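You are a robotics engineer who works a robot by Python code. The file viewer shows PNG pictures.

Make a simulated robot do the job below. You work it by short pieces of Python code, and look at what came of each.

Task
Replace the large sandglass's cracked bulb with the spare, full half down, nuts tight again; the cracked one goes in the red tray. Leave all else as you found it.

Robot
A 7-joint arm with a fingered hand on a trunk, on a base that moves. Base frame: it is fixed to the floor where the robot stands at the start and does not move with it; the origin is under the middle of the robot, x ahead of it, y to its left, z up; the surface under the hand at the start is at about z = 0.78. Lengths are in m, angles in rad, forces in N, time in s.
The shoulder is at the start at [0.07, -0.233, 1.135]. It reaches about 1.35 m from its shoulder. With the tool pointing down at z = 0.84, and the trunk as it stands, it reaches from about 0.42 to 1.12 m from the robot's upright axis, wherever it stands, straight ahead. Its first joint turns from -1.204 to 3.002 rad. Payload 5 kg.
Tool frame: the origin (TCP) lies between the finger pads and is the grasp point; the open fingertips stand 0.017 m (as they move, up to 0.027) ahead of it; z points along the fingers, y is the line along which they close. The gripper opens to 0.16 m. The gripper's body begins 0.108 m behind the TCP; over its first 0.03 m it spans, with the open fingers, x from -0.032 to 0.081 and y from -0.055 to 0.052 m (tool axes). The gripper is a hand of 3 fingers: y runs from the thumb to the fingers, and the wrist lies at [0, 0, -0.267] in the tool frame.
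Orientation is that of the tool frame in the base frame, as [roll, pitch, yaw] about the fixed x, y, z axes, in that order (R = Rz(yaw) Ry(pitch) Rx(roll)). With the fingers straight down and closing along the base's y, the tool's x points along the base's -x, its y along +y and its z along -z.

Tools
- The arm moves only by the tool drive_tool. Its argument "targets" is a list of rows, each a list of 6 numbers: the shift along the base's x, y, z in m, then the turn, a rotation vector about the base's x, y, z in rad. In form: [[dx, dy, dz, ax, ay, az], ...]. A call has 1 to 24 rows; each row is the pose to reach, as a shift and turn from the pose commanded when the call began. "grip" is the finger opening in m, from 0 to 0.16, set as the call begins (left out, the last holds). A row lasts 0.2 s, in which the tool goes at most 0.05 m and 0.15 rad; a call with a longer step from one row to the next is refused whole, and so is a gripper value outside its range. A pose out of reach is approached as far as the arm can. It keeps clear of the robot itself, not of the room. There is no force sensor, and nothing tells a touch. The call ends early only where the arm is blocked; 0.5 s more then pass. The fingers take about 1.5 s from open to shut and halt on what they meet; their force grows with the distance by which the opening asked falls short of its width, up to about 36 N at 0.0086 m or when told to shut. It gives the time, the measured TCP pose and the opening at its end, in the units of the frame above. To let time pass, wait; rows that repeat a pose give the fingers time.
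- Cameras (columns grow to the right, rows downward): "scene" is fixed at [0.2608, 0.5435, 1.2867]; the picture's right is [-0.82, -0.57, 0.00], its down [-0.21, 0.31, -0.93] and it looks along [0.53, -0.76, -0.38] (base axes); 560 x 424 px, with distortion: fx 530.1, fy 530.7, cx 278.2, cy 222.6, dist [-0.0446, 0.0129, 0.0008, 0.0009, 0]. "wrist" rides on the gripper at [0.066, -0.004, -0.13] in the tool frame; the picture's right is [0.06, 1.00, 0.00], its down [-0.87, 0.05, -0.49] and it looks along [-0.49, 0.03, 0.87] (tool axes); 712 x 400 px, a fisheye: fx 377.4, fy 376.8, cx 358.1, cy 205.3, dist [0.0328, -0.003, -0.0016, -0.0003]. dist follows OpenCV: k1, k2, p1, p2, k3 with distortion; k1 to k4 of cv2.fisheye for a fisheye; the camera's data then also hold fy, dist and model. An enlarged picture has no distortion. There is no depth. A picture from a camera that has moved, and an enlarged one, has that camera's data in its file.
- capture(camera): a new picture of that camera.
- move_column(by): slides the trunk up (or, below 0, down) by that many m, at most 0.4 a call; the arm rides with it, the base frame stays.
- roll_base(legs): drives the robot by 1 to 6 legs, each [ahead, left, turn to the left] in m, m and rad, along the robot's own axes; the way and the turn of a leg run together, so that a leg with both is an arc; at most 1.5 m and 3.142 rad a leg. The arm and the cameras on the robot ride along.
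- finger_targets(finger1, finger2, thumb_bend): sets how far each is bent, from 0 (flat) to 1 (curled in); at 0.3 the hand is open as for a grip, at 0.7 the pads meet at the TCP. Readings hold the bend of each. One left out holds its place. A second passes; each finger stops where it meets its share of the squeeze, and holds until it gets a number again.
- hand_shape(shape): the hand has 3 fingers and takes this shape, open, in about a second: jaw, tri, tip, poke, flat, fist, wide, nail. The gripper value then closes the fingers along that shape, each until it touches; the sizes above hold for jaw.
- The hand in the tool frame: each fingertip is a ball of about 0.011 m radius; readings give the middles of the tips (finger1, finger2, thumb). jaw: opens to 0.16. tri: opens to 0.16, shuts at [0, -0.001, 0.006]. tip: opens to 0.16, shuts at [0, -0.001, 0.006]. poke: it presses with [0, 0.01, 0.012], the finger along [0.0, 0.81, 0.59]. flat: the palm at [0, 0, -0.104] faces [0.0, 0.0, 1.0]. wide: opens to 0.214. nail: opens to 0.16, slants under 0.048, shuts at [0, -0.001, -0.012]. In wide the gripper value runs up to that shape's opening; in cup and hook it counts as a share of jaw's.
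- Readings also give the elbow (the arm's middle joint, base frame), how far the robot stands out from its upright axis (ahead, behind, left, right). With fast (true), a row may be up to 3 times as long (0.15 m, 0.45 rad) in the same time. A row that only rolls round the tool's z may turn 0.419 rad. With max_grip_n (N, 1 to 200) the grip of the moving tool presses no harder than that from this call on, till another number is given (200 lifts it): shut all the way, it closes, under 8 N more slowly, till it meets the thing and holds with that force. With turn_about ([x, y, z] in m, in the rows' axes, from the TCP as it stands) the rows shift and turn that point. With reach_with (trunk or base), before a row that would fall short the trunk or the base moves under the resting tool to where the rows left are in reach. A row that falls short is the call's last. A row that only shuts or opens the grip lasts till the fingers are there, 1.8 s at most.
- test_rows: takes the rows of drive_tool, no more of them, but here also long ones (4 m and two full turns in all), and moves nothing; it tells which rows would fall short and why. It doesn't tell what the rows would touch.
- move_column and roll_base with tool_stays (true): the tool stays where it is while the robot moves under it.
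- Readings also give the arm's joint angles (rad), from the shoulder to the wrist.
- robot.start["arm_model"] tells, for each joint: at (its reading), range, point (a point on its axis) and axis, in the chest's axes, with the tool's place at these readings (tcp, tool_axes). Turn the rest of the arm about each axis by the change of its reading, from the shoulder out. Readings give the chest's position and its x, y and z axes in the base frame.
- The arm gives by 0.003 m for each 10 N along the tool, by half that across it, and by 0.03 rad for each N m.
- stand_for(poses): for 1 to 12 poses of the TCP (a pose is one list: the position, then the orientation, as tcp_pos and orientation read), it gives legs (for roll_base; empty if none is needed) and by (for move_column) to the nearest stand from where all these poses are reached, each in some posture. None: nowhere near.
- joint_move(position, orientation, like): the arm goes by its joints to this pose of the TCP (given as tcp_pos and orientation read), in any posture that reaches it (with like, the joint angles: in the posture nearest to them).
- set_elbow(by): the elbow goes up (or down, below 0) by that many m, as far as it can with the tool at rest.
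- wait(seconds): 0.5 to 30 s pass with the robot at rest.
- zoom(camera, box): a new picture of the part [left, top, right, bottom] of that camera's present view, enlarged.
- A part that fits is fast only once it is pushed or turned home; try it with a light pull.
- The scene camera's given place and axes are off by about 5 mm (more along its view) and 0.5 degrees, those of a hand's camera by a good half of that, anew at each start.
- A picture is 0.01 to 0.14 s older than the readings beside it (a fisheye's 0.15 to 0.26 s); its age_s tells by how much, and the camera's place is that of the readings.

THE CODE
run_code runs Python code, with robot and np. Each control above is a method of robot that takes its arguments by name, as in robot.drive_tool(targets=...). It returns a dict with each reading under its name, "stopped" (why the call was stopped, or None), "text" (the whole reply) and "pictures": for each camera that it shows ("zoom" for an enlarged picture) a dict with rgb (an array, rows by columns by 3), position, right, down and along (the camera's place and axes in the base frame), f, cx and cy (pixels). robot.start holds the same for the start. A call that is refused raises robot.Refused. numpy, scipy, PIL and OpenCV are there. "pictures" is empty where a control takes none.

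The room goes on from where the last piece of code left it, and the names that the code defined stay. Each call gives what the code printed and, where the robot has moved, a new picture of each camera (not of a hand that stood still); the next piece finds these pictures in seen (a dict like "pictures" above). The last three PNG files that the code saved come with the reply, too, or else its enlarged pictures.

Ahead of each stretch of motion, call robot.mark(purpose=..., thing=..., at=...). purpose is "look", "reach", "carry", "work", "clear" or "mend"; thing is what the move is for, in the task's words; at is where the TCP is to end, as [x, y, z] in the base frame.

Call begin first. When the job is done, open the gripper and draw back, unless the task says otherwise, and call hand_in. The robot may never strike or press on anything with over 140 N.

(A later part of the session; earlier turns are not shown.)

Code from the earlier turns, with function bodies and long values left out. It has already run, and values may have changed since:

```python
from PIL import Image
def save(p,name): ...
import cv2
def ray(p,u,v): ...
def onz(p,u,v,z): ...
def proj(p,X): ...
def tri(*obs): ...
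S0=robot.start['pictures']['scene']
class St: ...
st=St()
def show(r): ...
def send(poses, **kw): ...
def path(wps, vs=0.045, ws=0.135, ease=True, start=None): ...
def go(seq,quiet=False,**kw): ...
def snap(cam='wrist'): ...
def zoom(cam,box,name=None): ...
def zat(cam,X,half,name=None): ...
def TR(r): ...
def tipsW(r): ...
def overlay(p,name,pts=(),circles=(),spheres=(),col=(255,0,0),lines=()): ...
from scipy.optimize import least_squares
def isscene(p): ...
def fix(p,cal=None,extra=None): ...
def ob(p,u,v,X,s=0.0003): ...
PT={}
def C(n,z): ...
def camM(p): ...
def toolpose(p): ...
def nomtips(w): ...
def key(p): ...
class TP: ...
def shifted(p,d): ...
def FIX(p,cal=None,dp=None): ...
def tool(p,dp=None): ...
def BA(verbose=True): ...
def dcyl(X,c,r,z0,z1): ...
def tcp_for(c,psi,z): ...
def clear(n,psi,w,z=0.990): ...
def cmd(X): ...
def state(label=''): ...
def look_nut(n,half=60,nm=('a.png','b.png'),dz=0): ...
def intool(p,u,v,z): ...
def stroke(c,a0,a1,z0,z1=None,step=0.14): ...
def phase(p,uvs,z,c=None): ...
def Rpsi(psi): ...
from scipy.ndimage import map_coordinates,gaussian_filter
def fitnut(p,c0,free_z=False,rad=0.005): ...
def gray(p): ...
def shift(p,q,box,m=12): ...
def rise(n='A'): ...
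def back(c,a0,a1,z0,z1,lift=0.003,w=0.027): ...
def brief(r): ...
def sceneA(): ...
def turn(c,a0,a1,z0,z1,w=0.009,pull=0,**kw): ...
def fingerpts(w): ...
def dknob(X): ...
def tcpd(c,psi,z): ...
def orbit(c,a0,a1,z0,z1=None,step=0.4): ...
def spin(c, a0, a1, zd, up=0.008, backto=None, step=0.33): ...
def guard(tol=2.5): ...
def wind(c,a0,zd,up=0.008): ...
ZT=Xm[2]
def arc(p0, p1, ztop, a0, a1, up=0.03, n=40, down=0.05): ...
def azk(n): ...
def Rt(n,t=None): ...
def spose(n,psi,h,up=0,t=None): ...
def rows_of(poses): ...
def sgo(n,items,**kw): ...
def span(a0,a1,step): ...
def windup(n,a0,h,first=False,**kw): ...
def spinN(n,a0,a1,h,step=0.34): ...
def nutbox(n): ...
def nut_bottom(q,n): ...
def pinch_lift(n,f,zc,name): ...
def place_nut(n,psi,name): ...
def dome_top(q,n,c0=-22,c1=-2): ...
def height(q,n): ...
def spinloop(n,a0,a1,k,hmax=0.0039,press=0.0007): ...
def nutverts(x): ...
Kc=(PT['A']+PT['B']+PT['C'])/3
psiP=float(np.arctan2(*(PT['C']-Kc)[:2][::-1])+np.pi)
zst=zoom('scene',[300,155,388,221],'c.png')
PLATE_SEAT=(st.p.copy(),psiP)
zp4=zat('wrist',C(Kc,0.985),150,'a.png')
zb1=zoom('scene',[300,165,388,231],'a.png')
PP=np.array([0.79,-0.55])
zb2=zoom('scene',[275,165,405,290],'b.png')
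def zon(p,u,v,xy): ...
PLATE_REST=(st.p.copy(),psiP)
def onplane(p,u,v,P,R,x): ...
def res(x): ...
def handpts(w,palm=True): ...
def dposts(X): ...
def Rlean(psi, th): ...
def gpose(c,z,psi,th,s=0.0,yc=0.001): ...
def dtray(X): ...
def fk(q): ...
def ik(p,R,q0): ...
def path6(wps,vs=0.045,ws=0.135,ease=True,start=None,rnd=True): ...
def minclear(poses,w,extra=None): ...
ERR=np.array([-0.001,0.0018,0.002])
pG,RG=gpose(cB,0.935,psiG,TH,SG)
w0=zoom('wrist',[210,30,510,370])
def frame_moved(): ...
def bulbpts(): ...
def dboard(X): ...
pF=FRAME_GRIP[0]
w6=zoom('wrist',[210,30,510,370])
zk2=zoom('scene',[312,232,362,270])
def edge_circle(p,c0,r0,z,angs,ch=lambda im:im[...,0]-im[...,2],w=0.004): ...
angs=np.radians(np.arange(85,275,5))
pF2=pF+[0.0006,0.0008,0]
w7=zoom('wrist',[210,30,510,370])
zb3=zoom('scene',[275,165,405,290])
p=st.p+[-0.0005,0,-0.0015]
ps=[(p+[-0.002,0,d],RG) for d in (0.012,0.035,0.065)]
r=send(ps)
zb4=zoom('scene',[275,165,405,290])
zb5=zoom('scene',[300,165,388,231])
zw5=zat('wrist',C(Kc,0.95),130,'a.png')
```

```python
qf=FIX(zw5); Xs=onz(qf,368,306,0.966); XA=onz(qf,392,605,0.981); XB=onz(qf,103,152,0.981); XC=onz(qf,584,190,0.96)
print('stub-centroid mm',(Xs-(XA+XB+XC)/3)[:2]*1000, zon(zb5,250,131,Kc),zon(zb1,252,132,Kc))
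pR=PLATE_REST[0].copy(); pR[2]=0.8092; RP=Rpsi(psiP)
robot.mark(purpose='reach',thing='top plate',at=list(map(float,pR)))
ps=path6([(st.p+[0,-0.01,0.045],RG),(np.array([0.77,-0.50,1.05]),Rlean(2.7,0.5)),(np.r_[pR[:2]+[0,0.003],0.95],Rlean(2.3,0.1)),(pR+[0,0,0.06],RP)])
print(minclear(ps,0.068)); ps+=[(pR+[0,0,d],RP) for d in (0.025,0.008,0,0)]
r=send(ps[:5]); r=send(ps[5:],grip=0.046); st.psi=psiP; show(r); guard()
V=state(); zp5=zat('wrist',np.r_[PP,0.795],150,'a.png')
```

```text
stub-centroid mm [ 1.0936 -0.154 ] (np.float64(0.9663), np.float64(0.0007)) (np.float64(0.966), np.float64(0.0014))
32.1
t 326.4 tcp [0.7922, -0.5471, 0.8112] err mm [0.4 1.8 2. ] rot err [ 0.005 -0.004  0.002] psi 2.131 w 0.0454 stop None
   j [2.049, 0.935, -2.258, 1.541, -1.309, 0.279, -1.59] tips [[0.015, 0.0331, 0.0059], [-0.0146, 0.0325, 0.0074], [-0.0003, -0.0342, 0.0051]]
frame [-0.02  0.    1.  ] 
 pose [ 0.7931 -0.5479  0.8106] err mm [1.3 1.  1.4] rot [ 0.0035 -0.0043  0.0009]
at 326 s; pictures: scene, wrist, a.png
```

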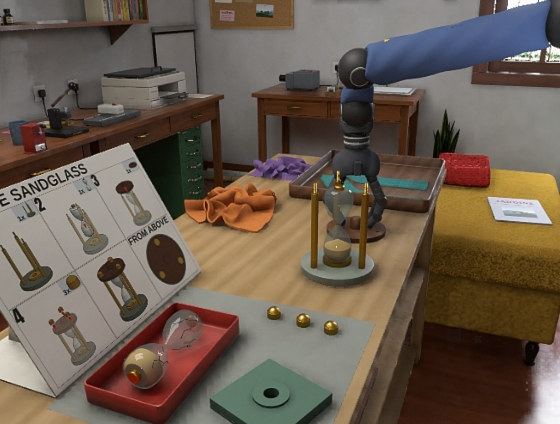

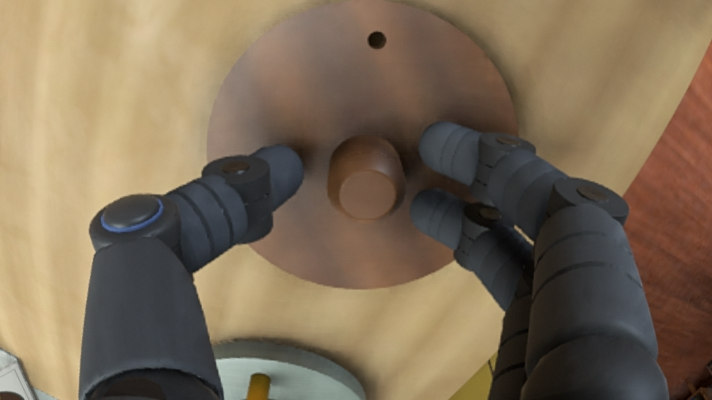

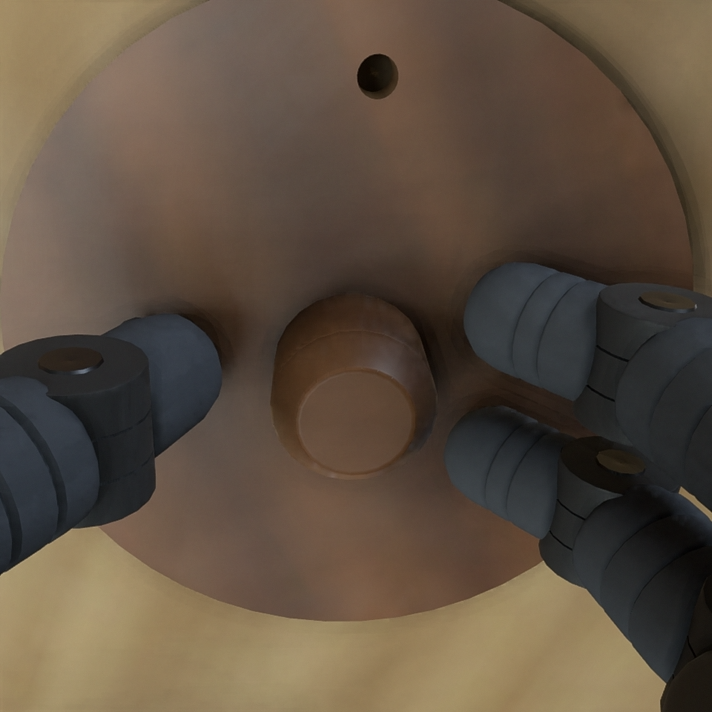

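```python
p=st.p+RP.apply([-0.0008,0.0008,0])*np.array([1,1,0])
r=send([(p,RP),(p,RP)],grip=0.019); brief(r)
pS0=PLATE_SEAT[0]
robot.mark(purpose='carry',thing='top plate',at=list(map(float,pS0)))
ps=[(p+[0,0,0.008],RP)]+path6([(p+[0,0,0.215],RP),(np.r_[p[:2]*0.6+pS0[:2]*0.4,1.055],RP),(pS0+[0,0,0.062],RP),(pS0+[0,0,0.035],RP)],vs=0.04,start=(p+[0,0,0.008],RP))
ps+=[(pS0+[0,0,0.026],RP)]*2
print(np.round([x[0] for x in ps],3))
r=send(ps); show(r); guard()
V=state(); wq=zoom('wrist',[330,0,420,90],'a.png'); sq=zoom('scene',[300,150,388,216],'b.png'); wq2=zoom('wrist',[200,0,530,330],'c.png')
```

```text
t 328.1 err [0.1 1.5 1.1] w 0.0256 tips y [0.0193, 0.0218, -0.0218] z [0.0048, 0.0051, 0.0029] 
[[ 0.791 -0.549  0.817]
 [ 0.791 -0.549  0.836]
 [ 0.791 -0.549  0.874]
 [ 0.791 -0.549  0.912]
 [ 0.791 -0.549  0.95 ]
 [ 0.791 -0.549  0.988]
 [ 0.788 -0.539  1.019]
 [ 0.781 -0.512  1.038]
 [ 0.771 -0.478  1.049]
 [ 0.761 -0.442  1.054]
 [ 0.751 -0.406  1.053]
 [ 0.74  -0.369  1.052]
 [ 0.733 -0.343  1.041]
 [ 0.732 -0.34   1.024]
 [ 0.732 -0.34   1.015]
 [ 0.732 -0.34   1.015]]
t 331.6 tcp [0.7311, -0.3386, 1.0184] err mm [-1.1  1.7  3.2] rot err [0.001 0.002 0.   ] psi 2.131 w 0.0241 stop None
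   j [2.419, 0.712, -2.325, 1.833, -1.319, 0.559, -1.189] tips [[0.015, 0.0193, 0.0048], [-0.0149, 0.023, 0.0065], [0.0003, -0.0217, 0.0042]]
frame [-0.01  0.02  1.  ] 
 pose [ 0.7315 -0.3394  1.018 ] err mm [-0.6  0.8  2.8] rot [ 0.0013 -0.0002  0.0001]
at 332 s; pictures: scene, wrist, a.png, b.png, c.png
```

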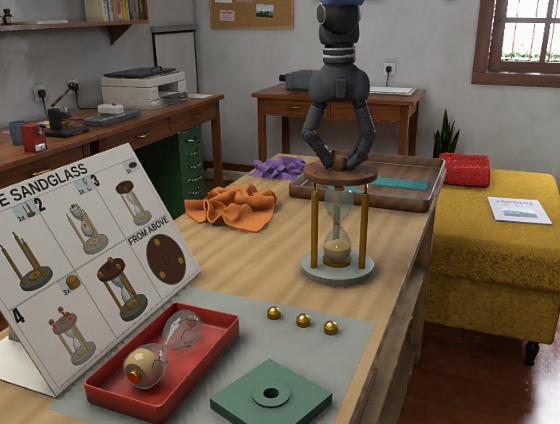

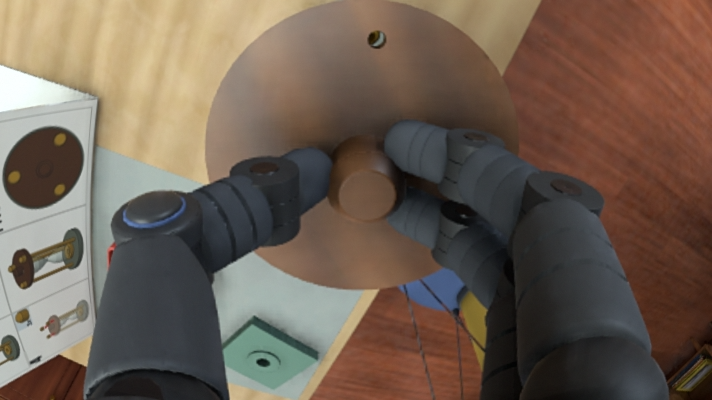

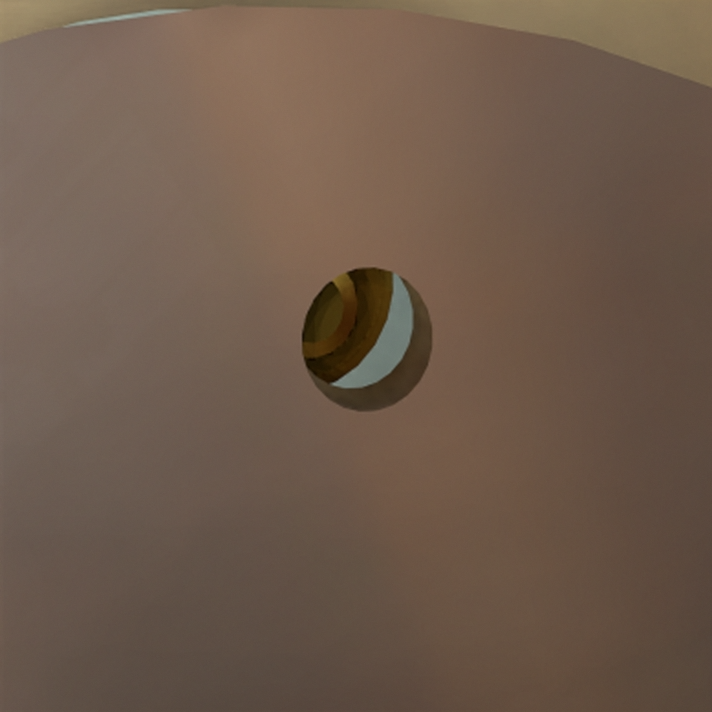

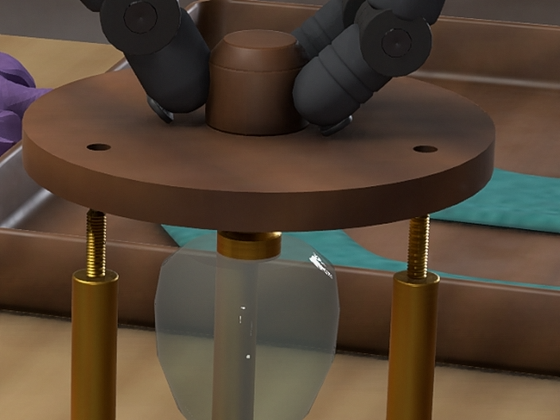

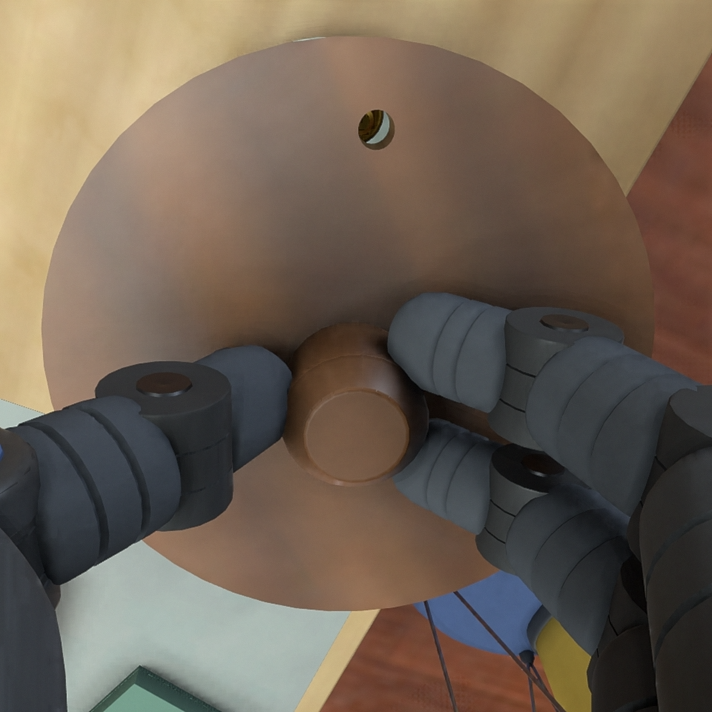

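```python
def plate_off(wq,hole,tip,sq,hB,hA,zt):
    qf=FIX(wq); hC=onz(qf,*hole,zt); tC=onz(qf,*tip,0.981); dC=(tC-hC)[:2]; print('C stud-hole mm',dC*1000)
    return dC
zt=0.972+0.026+0.0005
dC=plate_off(wq,(367,339),(313,306),sq,None,None,zt)
for n,h,t in (('B',(99,147),(96,270)),('A',(425.5,149),(418,272))):
    print(n,'hole',zon(sq,*h,PT[n]),'stud',zon(sq,*t,PT[n]))
print('plate L/R',zon(sq,22,122,Kc),zon(sq,495,128,Kc),'ref',zon(zst,16,185,Kc),zon(zst,484,191,Kc))
print('knob',intool(wq2,358,436,zt+0.026),'hole',intool(wq2,377,129.5,zt))
print('ref knob',intool(zp4,357,409,0.998+0.011),'hole',intool(zp4,374,61,0.983),'stud',intool(zp4,378,61,0.981))
o=S0['position'][:2]-Kc[:2]; print(np.cross(np.r_[-o/np.linalg.norm(o),0],[0,0,1]))
```

```text
C stud-hole mm [1.9919 0.8732]
B hole (np.float64(0.9997), np.float64(0.0012)) stud (np.float64(0.9609), np.float64(0.0012))
A hole (np.float64(0.9998), np.float64(0.0012)) stud (np.float64(0.9612), np.float64(0.0012))
plate L/R (np.float64(0.999), np.float64(-0.0703)) (np.float64(1.0015), np.float64(0.0733)) ref (np.float64(0.9686), np.float64(-0.0718)) (np.float64(0.9715), np.float64(0.072))
knob (array([-0.0026,  0.0037, -0.0064]), array([ 0.7272, -0.3391,  1.0245])) hole (array([0.0538, 0.004 , 0.0196]), array([ 0.7563, -0.3874,  0.9985]))
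ref knob (array([-0.001 ,  0.0032, -0.0068]), array([ 0.7294, -0.3394,  1.009 ])) hole (array([0.0545, 0.0026, 0.019 ]), array([ 0.7587, -0.3864,  0.983 ])) stud (array([0.0544, 0.0034, 0.021 ]), array([ 0.7579, -0.3868,  0.981 ]))
[-0.8837 -0.4681  0.    ]
at 332 s; pictures: none, as the robot has not moved
```

```python
pS1=pS0+[0.0011,0.0004,0]; psi1=psiP+0.02; pS1=pS1
r=go([(pS1+[0,0,d],psi1) for d in (0.024,0.021,0.018,0.015,0.015)]); guard()
V=state(); wq=zoom('wrist',[330,0,420,90],'a.png'); sq=zoom('scene',[300,150,388,216],'b.png')
```

```text
t 332.9 tcp [0.733, -0.3386, 1.0061] err mm [-0.3  1.3  1.9] rot err [ 0.002  0.001 -0.002] psi 2.151 w 0.0242 stop None
   j [2.403, 0.714, -2.325, 1.834, -1.307, 0.546, -1.201] tips [[0.015, 0.0193, 0.0048], [-0.0149, 0.023, 0.0065], [0.0003, -0.0217, 0.0042]]
frame [-0.01  0.02  1.  ] 
 pose [ 0.7335 -0.3394  1.0067] err mm [0.2 0.5 2.5] rot [ 0.0035  0.0017 -0.0003]
at 333 s; pictures: scene, wrist, a.png, b.png
```

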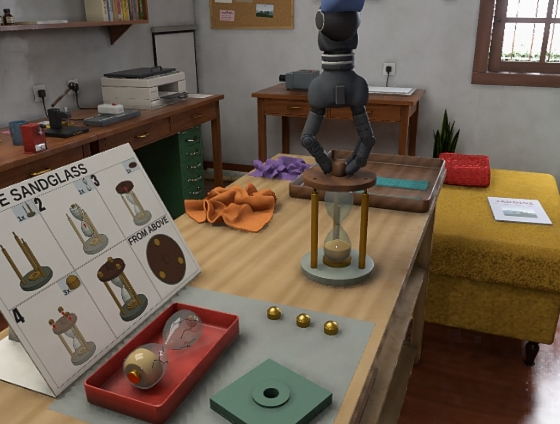

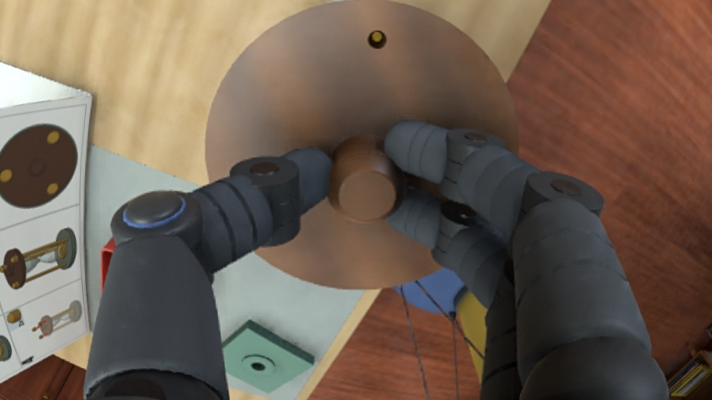

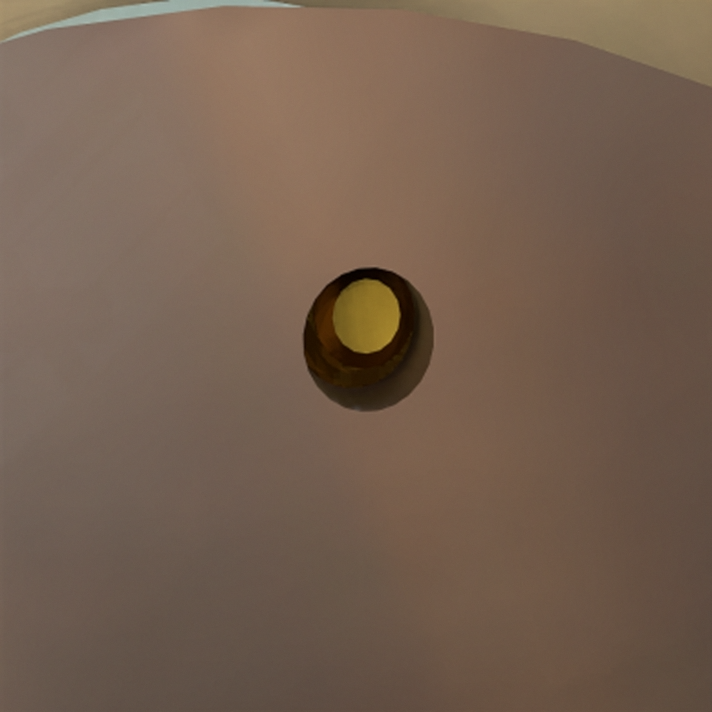

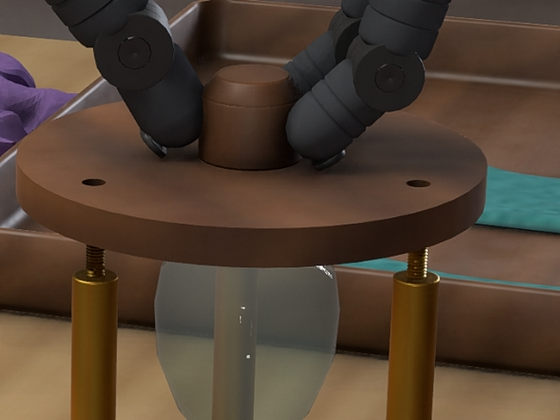

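```python
pS1=pS1+[-0.0001,-0.0006,0]
r=go([(pS1+[0,0,d],psi1) for d in (0.011,0.007,0.0035,0.0005,-0.0015,-0.0015)]); guard()
V=state(); wq=zoom('wrist',[330,0,420,90],'a.png'); sq=zoom('scene',[300,155,388,221]); Image.fromarray(np.hstack([zst['rgb'],sq['rgb']])).save('b.png')
print('plate edge',shift(zst,sq,(130,240,380,300)))
```

```text
t 334.2 tcp [0.7328, -0.3388, 0.9904] err mm [-0.4  1.7  2.7] rot err [ 0.002  0.001 -0.002] psi 2.151 w 0.0242 stop None
   j [2.382, 0.719, -2.323, 1.845, -1.293, 0.522, -1.187] tips [[0.015, 0.0193, 0.0048], [-0.0149, 0.023, 0.0065], [0.0003, -0.0217, 0.0042]]
frame [-0.01  0.02  1.  ] 
 pose [ 0.7328 -0.3382  0.9896] err mm [-0.4  2.2  1.9] rot [ 0.0018  0.0021 -0.0017]
plate edge [-2.26  1.13  0.97]
at 334 s; pictures: scene, wrist, a.png, b.png
```

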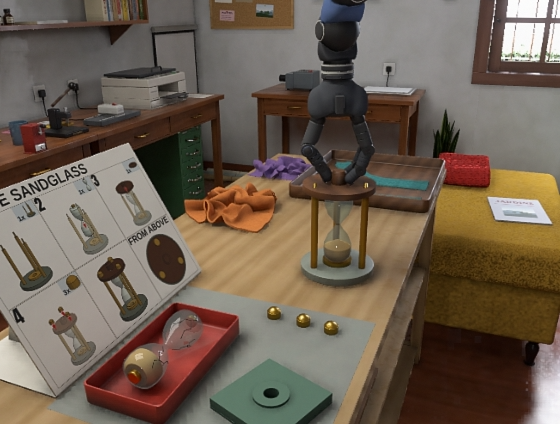

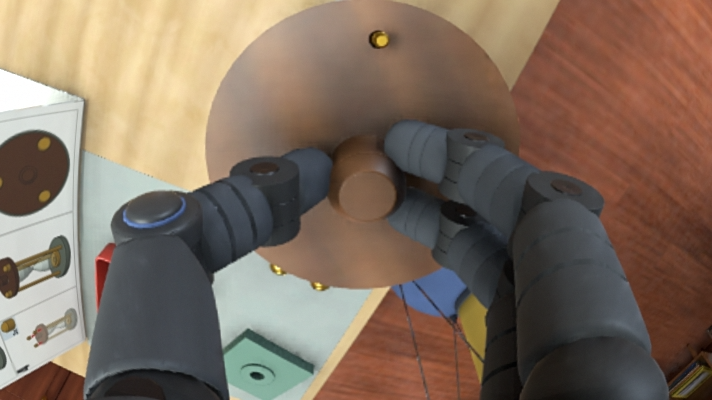

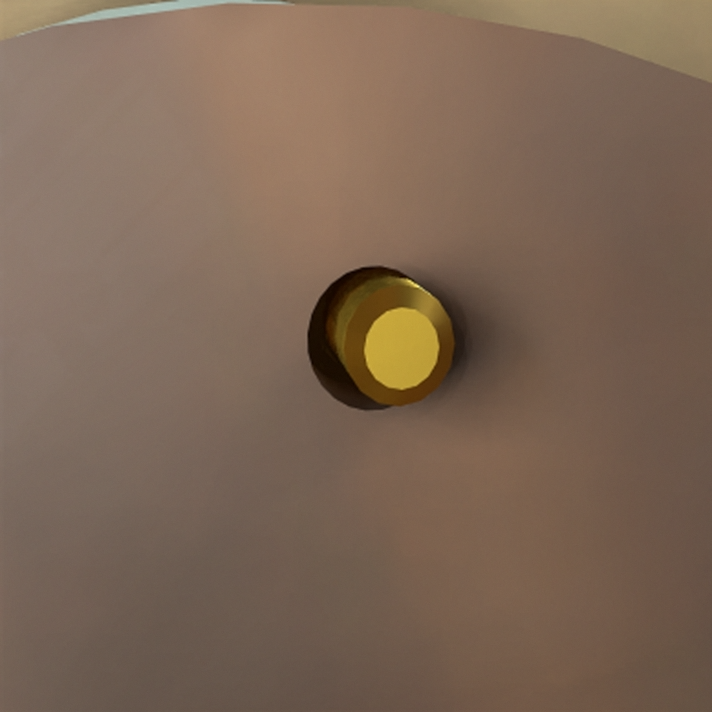

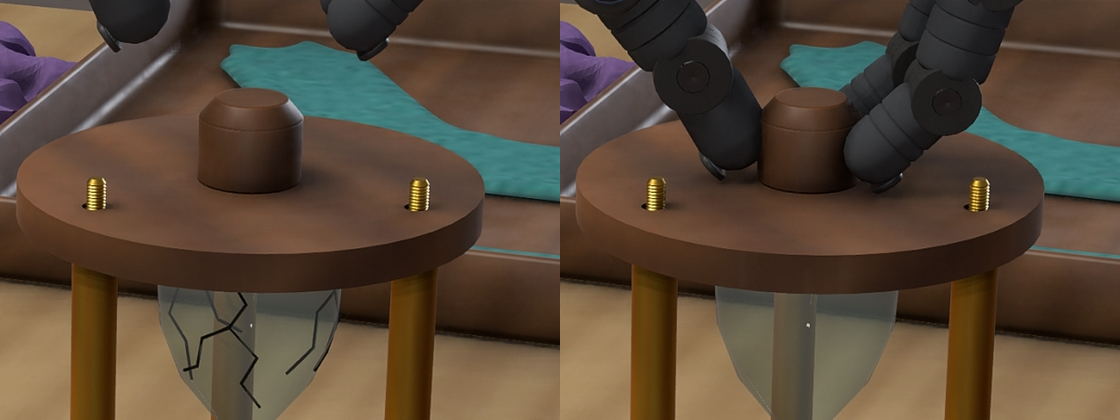

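```python
robot.mark(purpose='clear',thing='top plate',at=[0.733,-0.339,1.03])
p=st.p.copy(); brief(go([(p+[0,0,0.001],psi1),(p+[0,0,0.002],psi1)],quiet=True,grip=0.045)); guard()
zn=zoom('scene',[255,290,355,365]); 
NM={k:onz(FIX(zn),*uv,ZT+0.0115) for k,uv in dict(C=(108,129),B=(271,169),A=(425,208)).items()}; print(NM)
overlay(FIX(zn),'b.png',circles=[(v,0.0125) for v in NM.values()])
robot.mark(purpose='reach',thing='nut for the far post',at=[*map(float,NM['C'][:2]),0.799])
tg=tcp_for(NM['C'],np.pi,0.825)-ERR
r=go([(p+[0,0,0.015],psi1),(p+[0,0,0.04],psi1+0.05)],quiet=True)
seq=path([(np.array([0.733,-0.30,1.045]),2.35),(np.array([0.733,-0.19,1.035]),2.8),(np.r_[tg[:2]+[0,-0.008],0.95],np.pi),(tg,np.pi)],ease=False); seq.append(seq[-1])
r=go(seq,grip=0.029); guard()
zw_=zat('wrist',NM['C'],70,'a.png'); f=fitnut(zw_,NM['C'],rad=0.007); print(f)
```

```text
t 335.1 err [-0.9  2.6  2.8] w 0.0376 tips y [0.0268, 0.0304, -0.0292] z [0.0053, 0.0076, 0.0038] 
frame [-0.01  0.02  1.  ] 
{'C': array([ 0.727 , -0.1122,  0.7914]), 'B': array([ 0.672 , -0.1213,  0.7914]), 'A': array([ 0.6221, -0.129 ,  0.7914])}
t 338.7 tcp [0.7281, -0.1121, 0.8267] err mm [ 0.1 -0.3  3.7] rot err [-0.003  0.002  0.004] psi 3.142 w 0.0292 stop None
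   j [2.103, 0.421, -2.218, 1.906, -1.068, 0.316, -1.742] tips [[0.0153, 0.0251, 0.0062], [-0.0146, 0.0228, 0.0056], [0.0006, -0.0264, 0.0055]]
frame [0.64 0.08 0.85] MOVED
{'c': array([ 0.7308, -0.1191,  0.7914]), 'ph': 28.8, 'score': 0.06, 't': array([0.0001, 0.0067, 0.0358])}
at 339 s; pictures: scene, wrist, b.png, a.png
```

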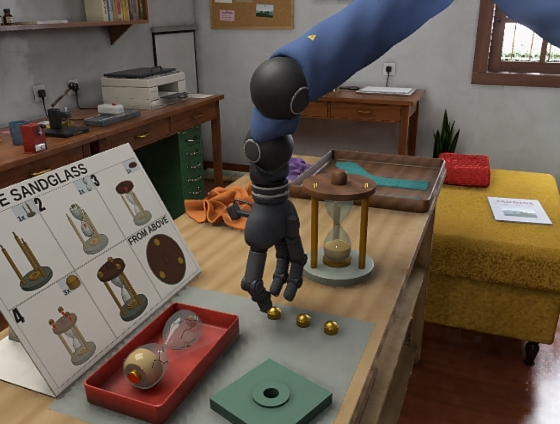

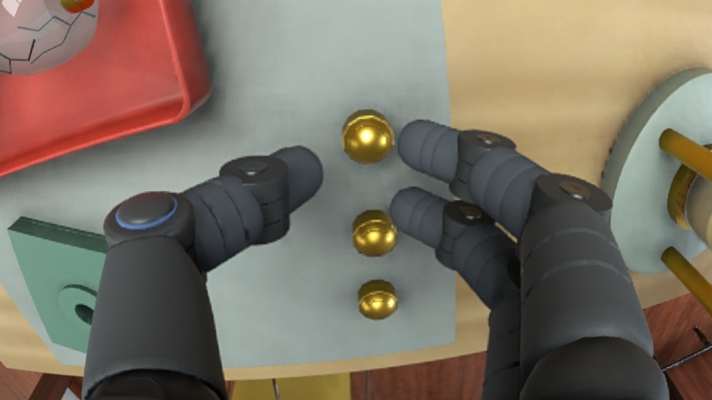

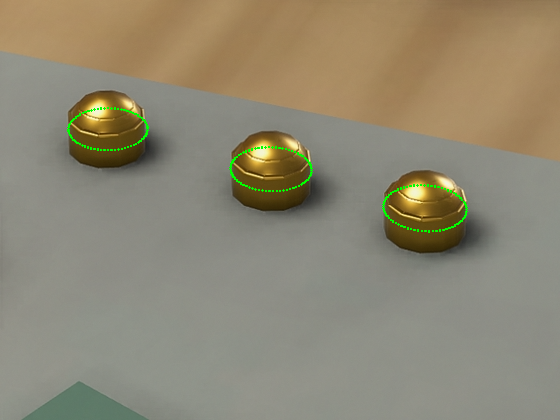

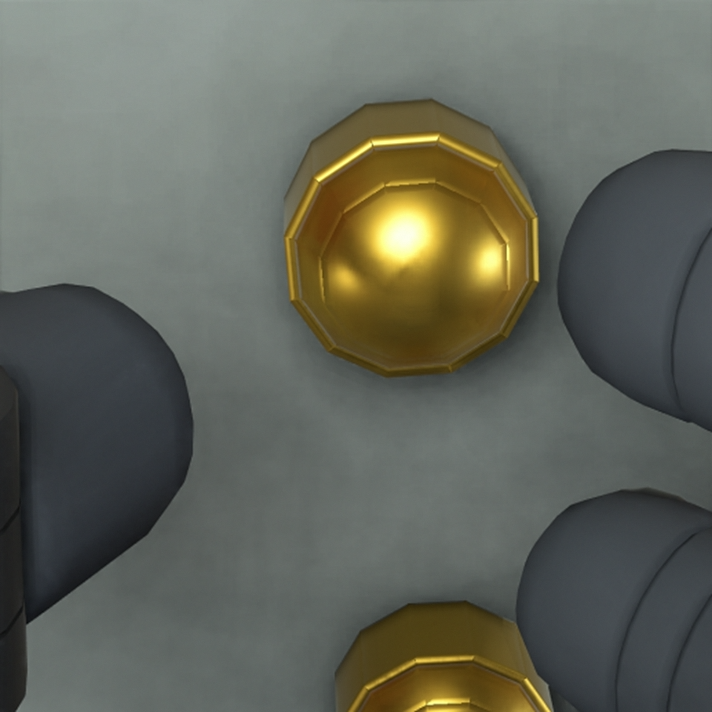

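```python
def fitmat(p,c0,rad=0.006):
    q=dict(p); im=p['rgb'].astype(float); Y=np.clip(im[...,0]-im[...,2],0,255); q['rgb']=np.dstack([Y,Y,0*Y]); return fitnut(q,c0,rad=rad)
f=fitmat(zw_,NM['C'],0.01); print(f,intool(zw_,412,256,0.7914))
cN=st.p+st.R.apply(f['t']); a=np.pi; zc=0.7955
seq=[(tcp_for(cN,a,z),a) for z in (0.812,0.801,zc,zc)]
brief(go(seq,quiet=True)); V=state()
zw_=zat('wrist',f['c'],70,'a.png'); f=fitmat(zw_,f['c'],0.004); print(f)
q=zat('scene',f['c'],25,'b.png')
```

```text
{'c': array([ 0.7355, -0.1164,  0.7914]), 'ph': 22.4, 'score': 0.52, 't': array([0.0048, 0.004 , 0.0357])} (array([0.0052, 0.004 , 0.0357]), array([ 0.7359, -0.1163,  0.7914]))
  t 339.5 err [0.1 2.2 3.7] w 0.0294 tips y [0.0251, 0.0228, -0.0264] z [0.0062, 0.0056, 0.0055] 
 pose [ 0.7353 -0.1115  0.7988] err mm [2.5 3.3 3.3] rot [-0.0009 -0.0005  0.0038]
{'c': array([ 0.737 , -0.1158,  0.7914]), 'ph': 22.5, 'score': 0.75, 't': array([0.0016, 0.0041, 0.0075])}
at 340 s; pictures: scene, wrist, a.png, b.png
```

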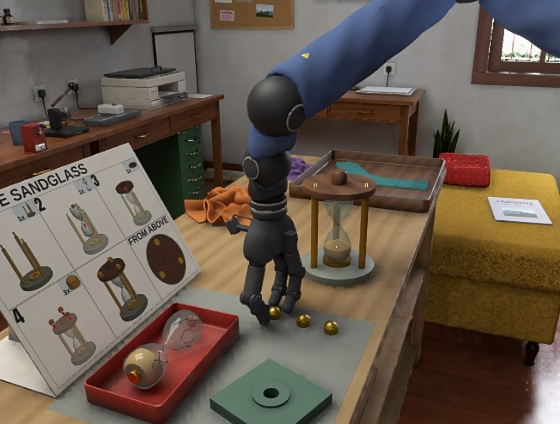

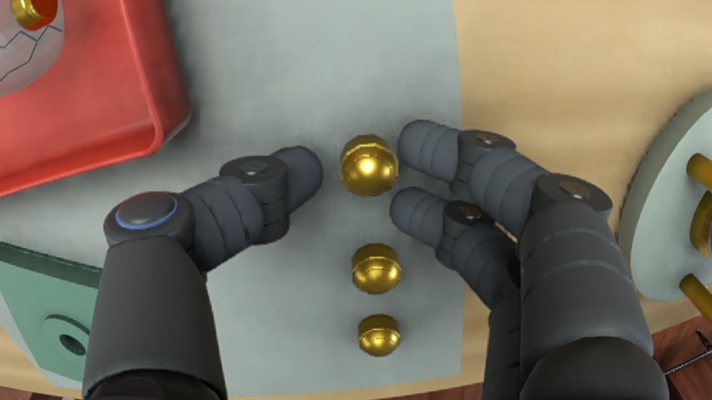

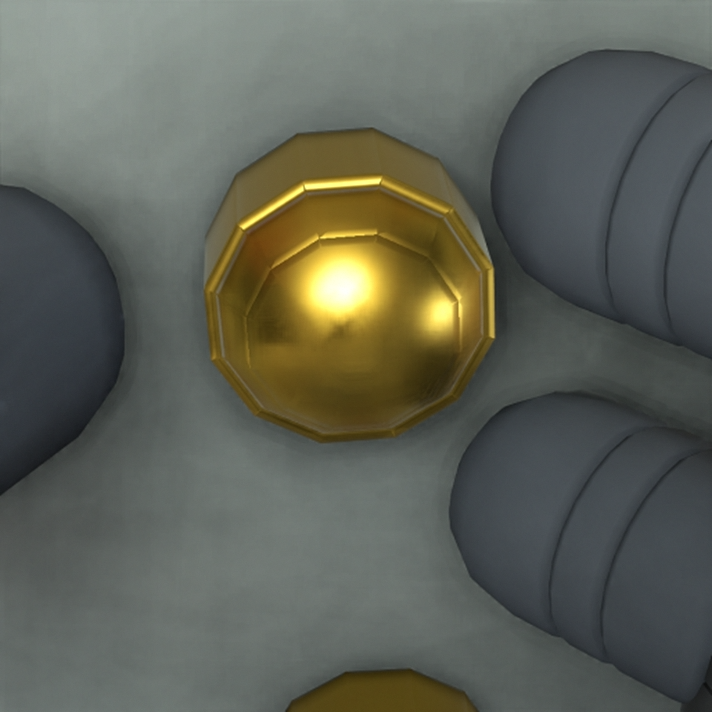

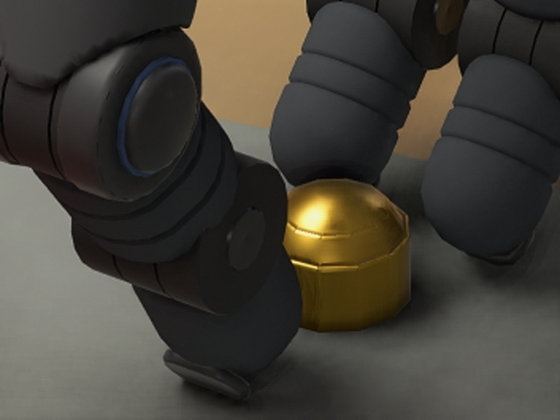

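```python
def pick_mat(f,a,zc,name,w=0.012):
    cn=st.p+st.R.apply(f['t']); s=(tcp_for(cn,a,zc),a)
    brief(go([s,s],quiet=True))
    zz=zat('wrist',f['c'],70); g=fitmat(zz,f['c'],0.003); print(g)
    return s,g
s,g=pick_mat(f,a,0.7930,'nut')
```

```text
t 340.1 err [0.1 3.  6.1] w 0.0294 tips y [0.0251, 0.0228, -0.0264] z [0.0062, 0.0056, 0.0055] 
{'c': array([ 0.7354, -0.1181,  0.7914]), 'ph': 22.4, 'score': 0.66, 't': array([0.0004, 0.0043, 0.0063])}
at 340 s; pictures: scene, wrist, 659_zoom.png
```

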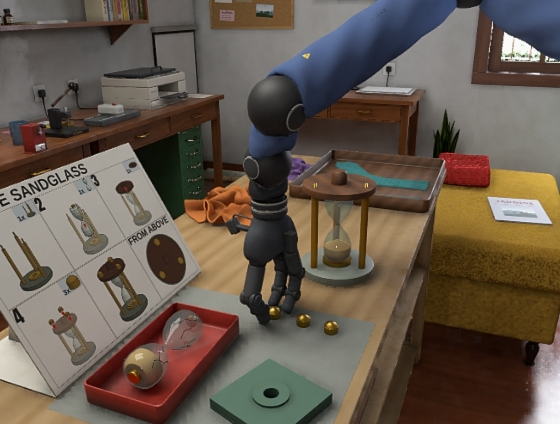

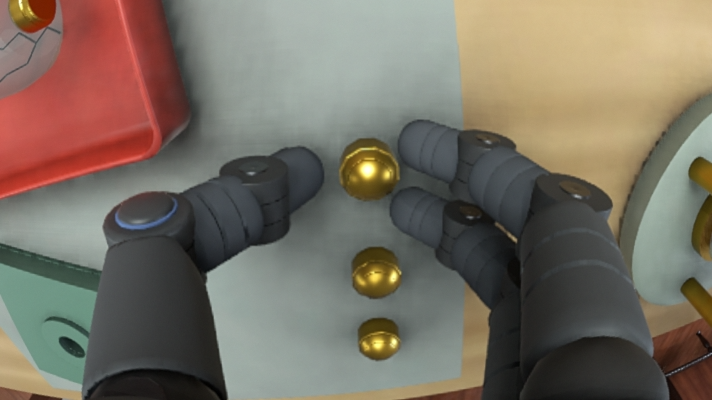

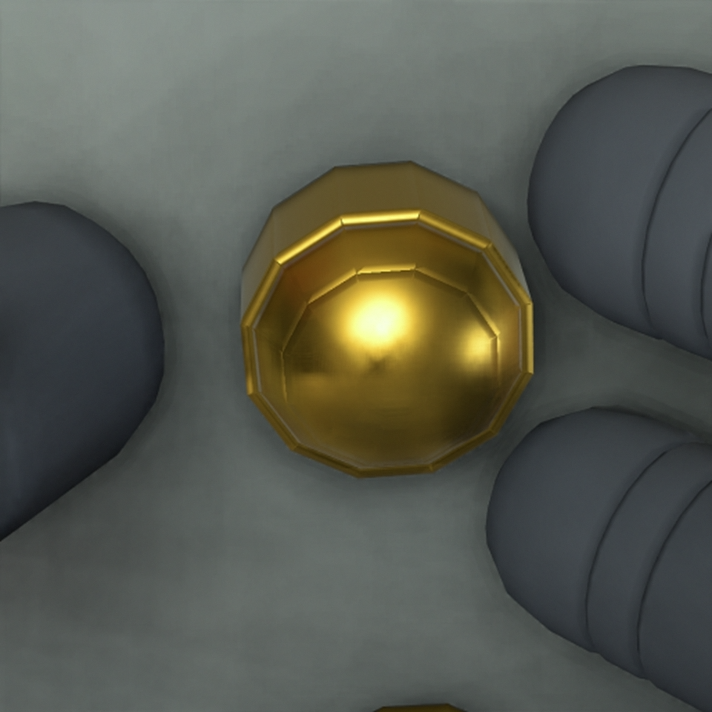

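```python
brief(go([s,s],quiet=True,grip=0.012))
n0=zoom('wrist',[320,125,420,225])
robot.mark(purpose='carry',thing='nut for the far post',at=[*map(float,PT['C'][:2]),0.993])
brief(go([(s[0]+[0,0,d],a) for d in (0.003,0.007,0.012,0.012)],quiet=True))
n1=zoom('wrist',[320,125,420,225]); Image.fromarray(np.hstack([n0['rgb'],n1['rgb']])).save('a.png')
q=zat('scene',f['c']+[0,0,0.006],25,'b.png')
```

```text
t 341.8 err [1.  2.2 4.7] w 0.0145 tips y [0.015, 0.0146, -0.0189] z [0.0056, 0.0061, 0.0042] 
  t 343.1 err [-1.5  1.2  1.6] w 0.0136 tips y [0.0162, 0.0144, -0.0193] z [0.0049, 0.0065, 0.0038]
at 343 s; pictures: scene, wrist, a.png, b.png
```

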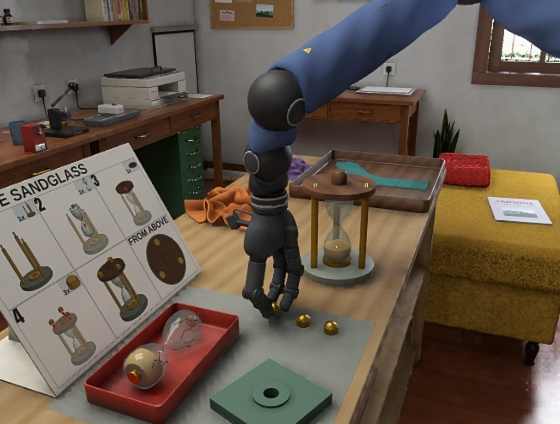

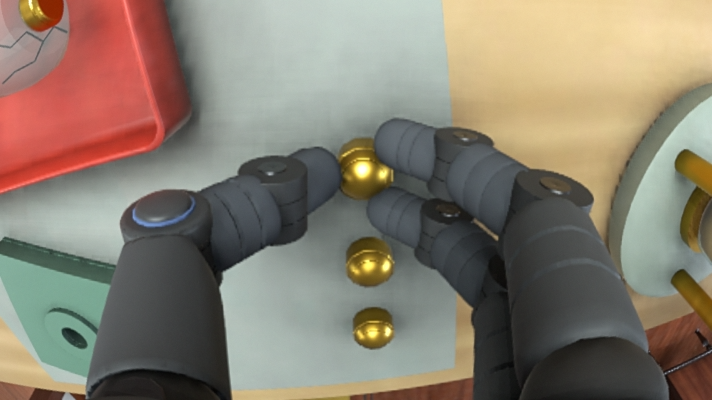

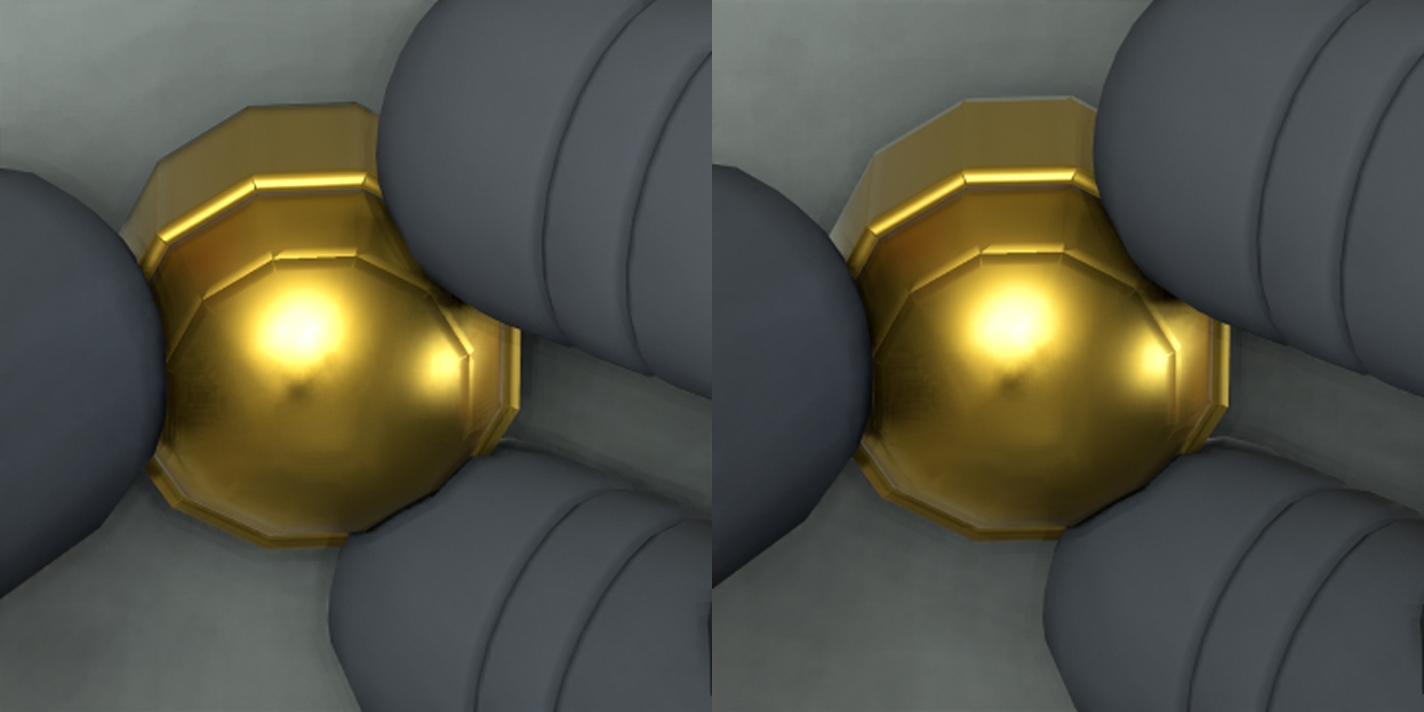

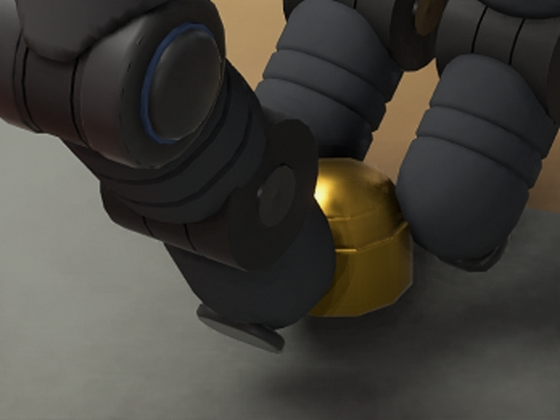

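```python
def nutpose_tool(p):
    # rim centre of the held nut, tool frame
    P,R=tool(p); c0=P+R.apply([0,0.0025,0.007]); return fitmat(p,c0,0.002)
def carry_to(n,a,via):
    tg=tcp_for(PT[n],a,1.034)-ERR
    seq=path(via+[(tg+[0,0,0.008],a),(tg,a)],vs=0.035); seq.append(seq[-1]); return go(seq)
a=3.05
carry_to('C',a,[(st.p+[0,-0.005,0.17],np.pi),(np.array([0.738,-0.19,1.04]),np.pi)]); guard()
V=state(); n2=zoom('wrist',[320,125,420,225]); Image.fromarray(np.hstack([n1['rgb'],n2['rgb']])).save('b.png')
n3=zoom('wrist',[290,80,450,240],'a.png')
```

```text
t 346.7 tcp [0.7568, -0.3859, 1.0341] err mm [-2.5  0.2  2.1] rot err [ 0.001 -0.     0.003] psi 3.05 w 0.0137 stop None
   j [2.431, 0.724, -2.354, 1.742, -1.356, 0.548, -2.229] tips [[0.0147, 0.0155, 0.0059], [-0.0146, 0.0144, 0.0065], [-0.0003, -0.0186, 0.0039]]
frame [-0.01  0.02  1.  ] 
 pose [ 0.7574 -0.3846  1.0338] err mm [-1.8  1.4  1.8] rot [ 0.0033 -0.0014  0.0021]
at 347 s; pictures: scene, wrist, b.png, a.png
```

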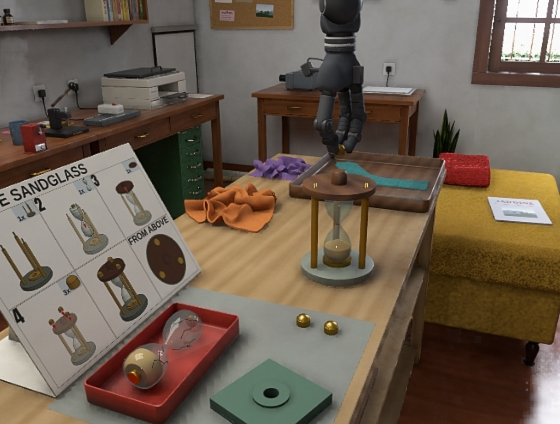

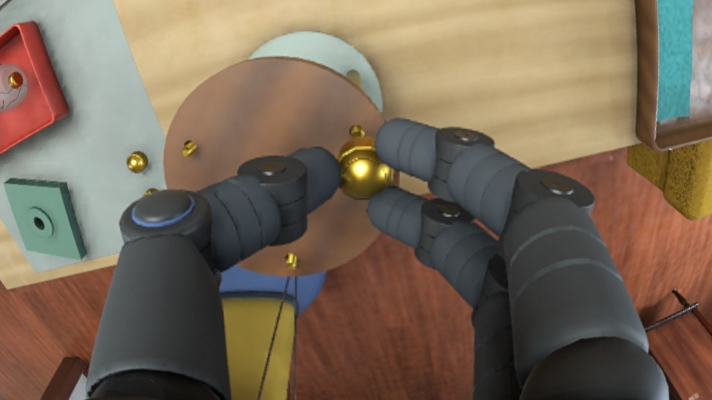

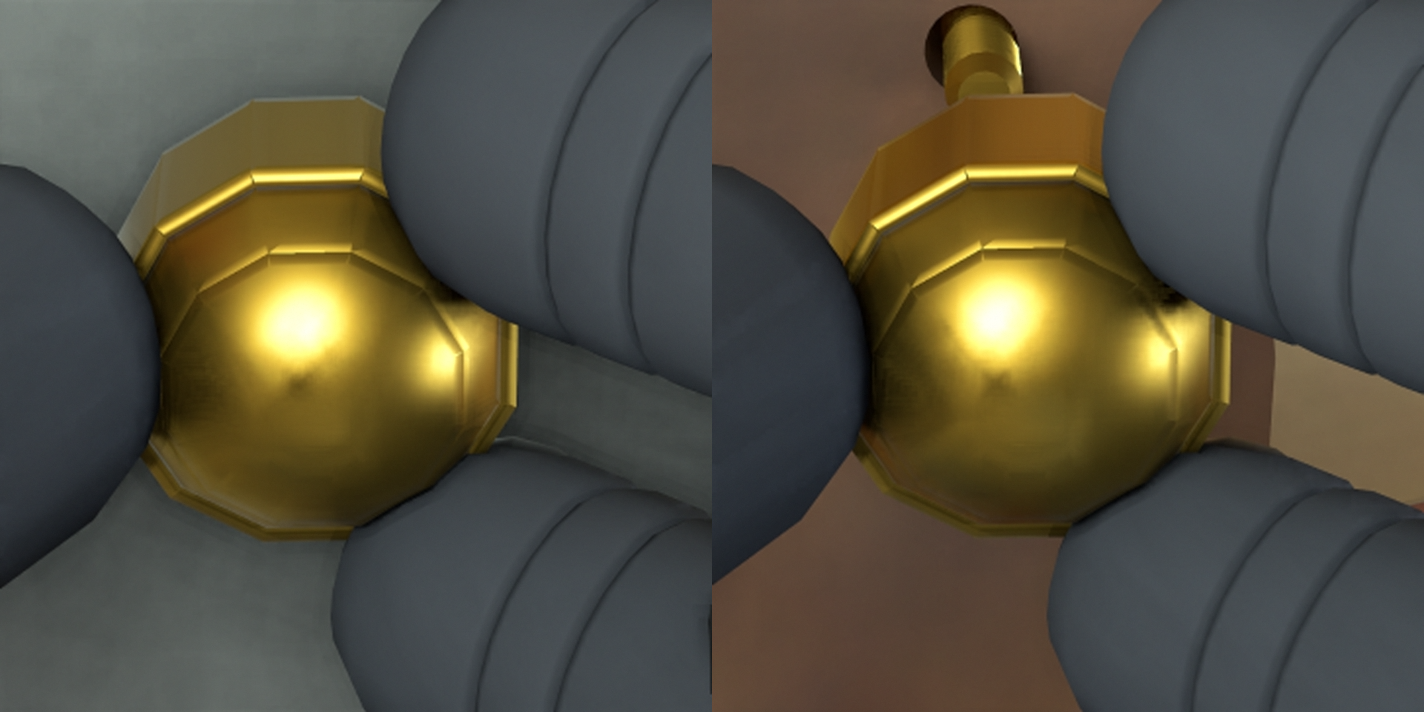

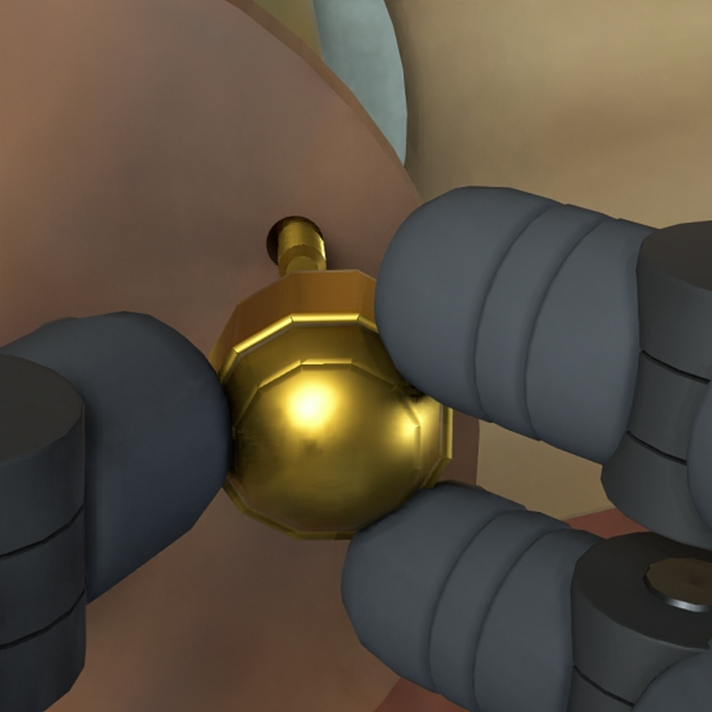

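```python
def fit6(p,rim,bas,z0=0.0072,sz=0.0005):
    P,R=tool(p); qf=FIX(p); rim=np.array(rim,float); bas=np.array(bas,float)
    def res(x):
        a,b,_=nutverts(x); A=proj(qf,P+R.apply(a)); B=proj(qf,P+R.apply(b))
        return np.r_[np.concatenate([A[np.linalg.norm(A-q,axis=1).argmin()]-q for q in rim]),np.concatenate([B[np.linalg.norm(B-q,axis=1).argmin()]-q for q in bas]),(x[2]-z0)/sz*2]
    outs=sorted([least_squares(res,[0,0.0025,z0,0,0,ph],x_scale=[.001]*3+[.1]*3) for ph in (0,0.13,0.26,0.39)],key=lambda s:s.cost)
    x=outs[0].x; a,b,Rn=nutverts(x); print('rim',x[:3],'tilt',x[3:5],'rms',np.sqrt(np.mean(outs[0].fun**2)).round(1),'axis world',R.apply(Rn.apply([0,0,1])))
    return b.mean(0),x
bt,x=fit6(n2,[(253,168),(365,165),(160,230),(517,403),(178,492),(270,536)],[(250,98),(360,93),(166,150)])
P,R=tool(n2); bw=P+R.apply(bt); sw=onz(FIX(n2),272,95,0.981); print(bt,bw,sw,(sw-bw)*1000)
bt0,x0=fit6(n0,[(254,174),(365,172),(160,236),(520,406),(177,503),(270,546)],[(249,106),(356,102),(157,161)])
```

```text
rim [-0.0001  0.0022  0.0078] tilt [0.0065 0.0281] rms 1.9 axis world [ 0.0273 -0.0226 -0.9994]
[0.0003 0.0021 0.0193] [ 0.7575 -0.3873  1.0146] [ 0.7577 -0.3856  0.981 ] [  0.2589   1.7588 -33.554 ]
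rim [-0.0003  0.0023  0.0074] tilt [0.0354 0.0065] rms 1.3 axis world [ 0.0102  0.0082 -0.9999]
at 347 s; pictures: none, as the robot has not moved
```

```python
def studzooms(names):
    return {n:zat('wrist',C(n,0.98),30) for n in names}
def sheet(pics,name,sz=356):
    Image.fromarray(np.hstack([cv2.resize(p['rgb'],(sz,sz),interpolation=cv2.INTER_AREA) for p in pics])).save(name)
sz0=studzooms('AB'); pHi=st.p.copy()
p=st.p+[0.0003,0.0015,0]
brief(go([(p+[0,0,-d],a) for d in (0.012,0.024,0.031,0.031)],quiet=True))
sz1=studzooms('AB'); n4=zoom('wrist',[320,125,420,225])
sheet([sz0['A'],sz0['B']],'a.png',712); sheet([sz1['A'],sz1['B']],'b.png',712); sheet([n2,n4],'c.png',712)
```

```text
t 347.7 err [0.8 0.2 1.8] w 0.0137 tips y [0.0155, 0.0144, -0.0186] z [0.0059, 0.0065, 0.0039]
at 348 s; pictures: scene, wrist, a.png, b.png, c.png
```

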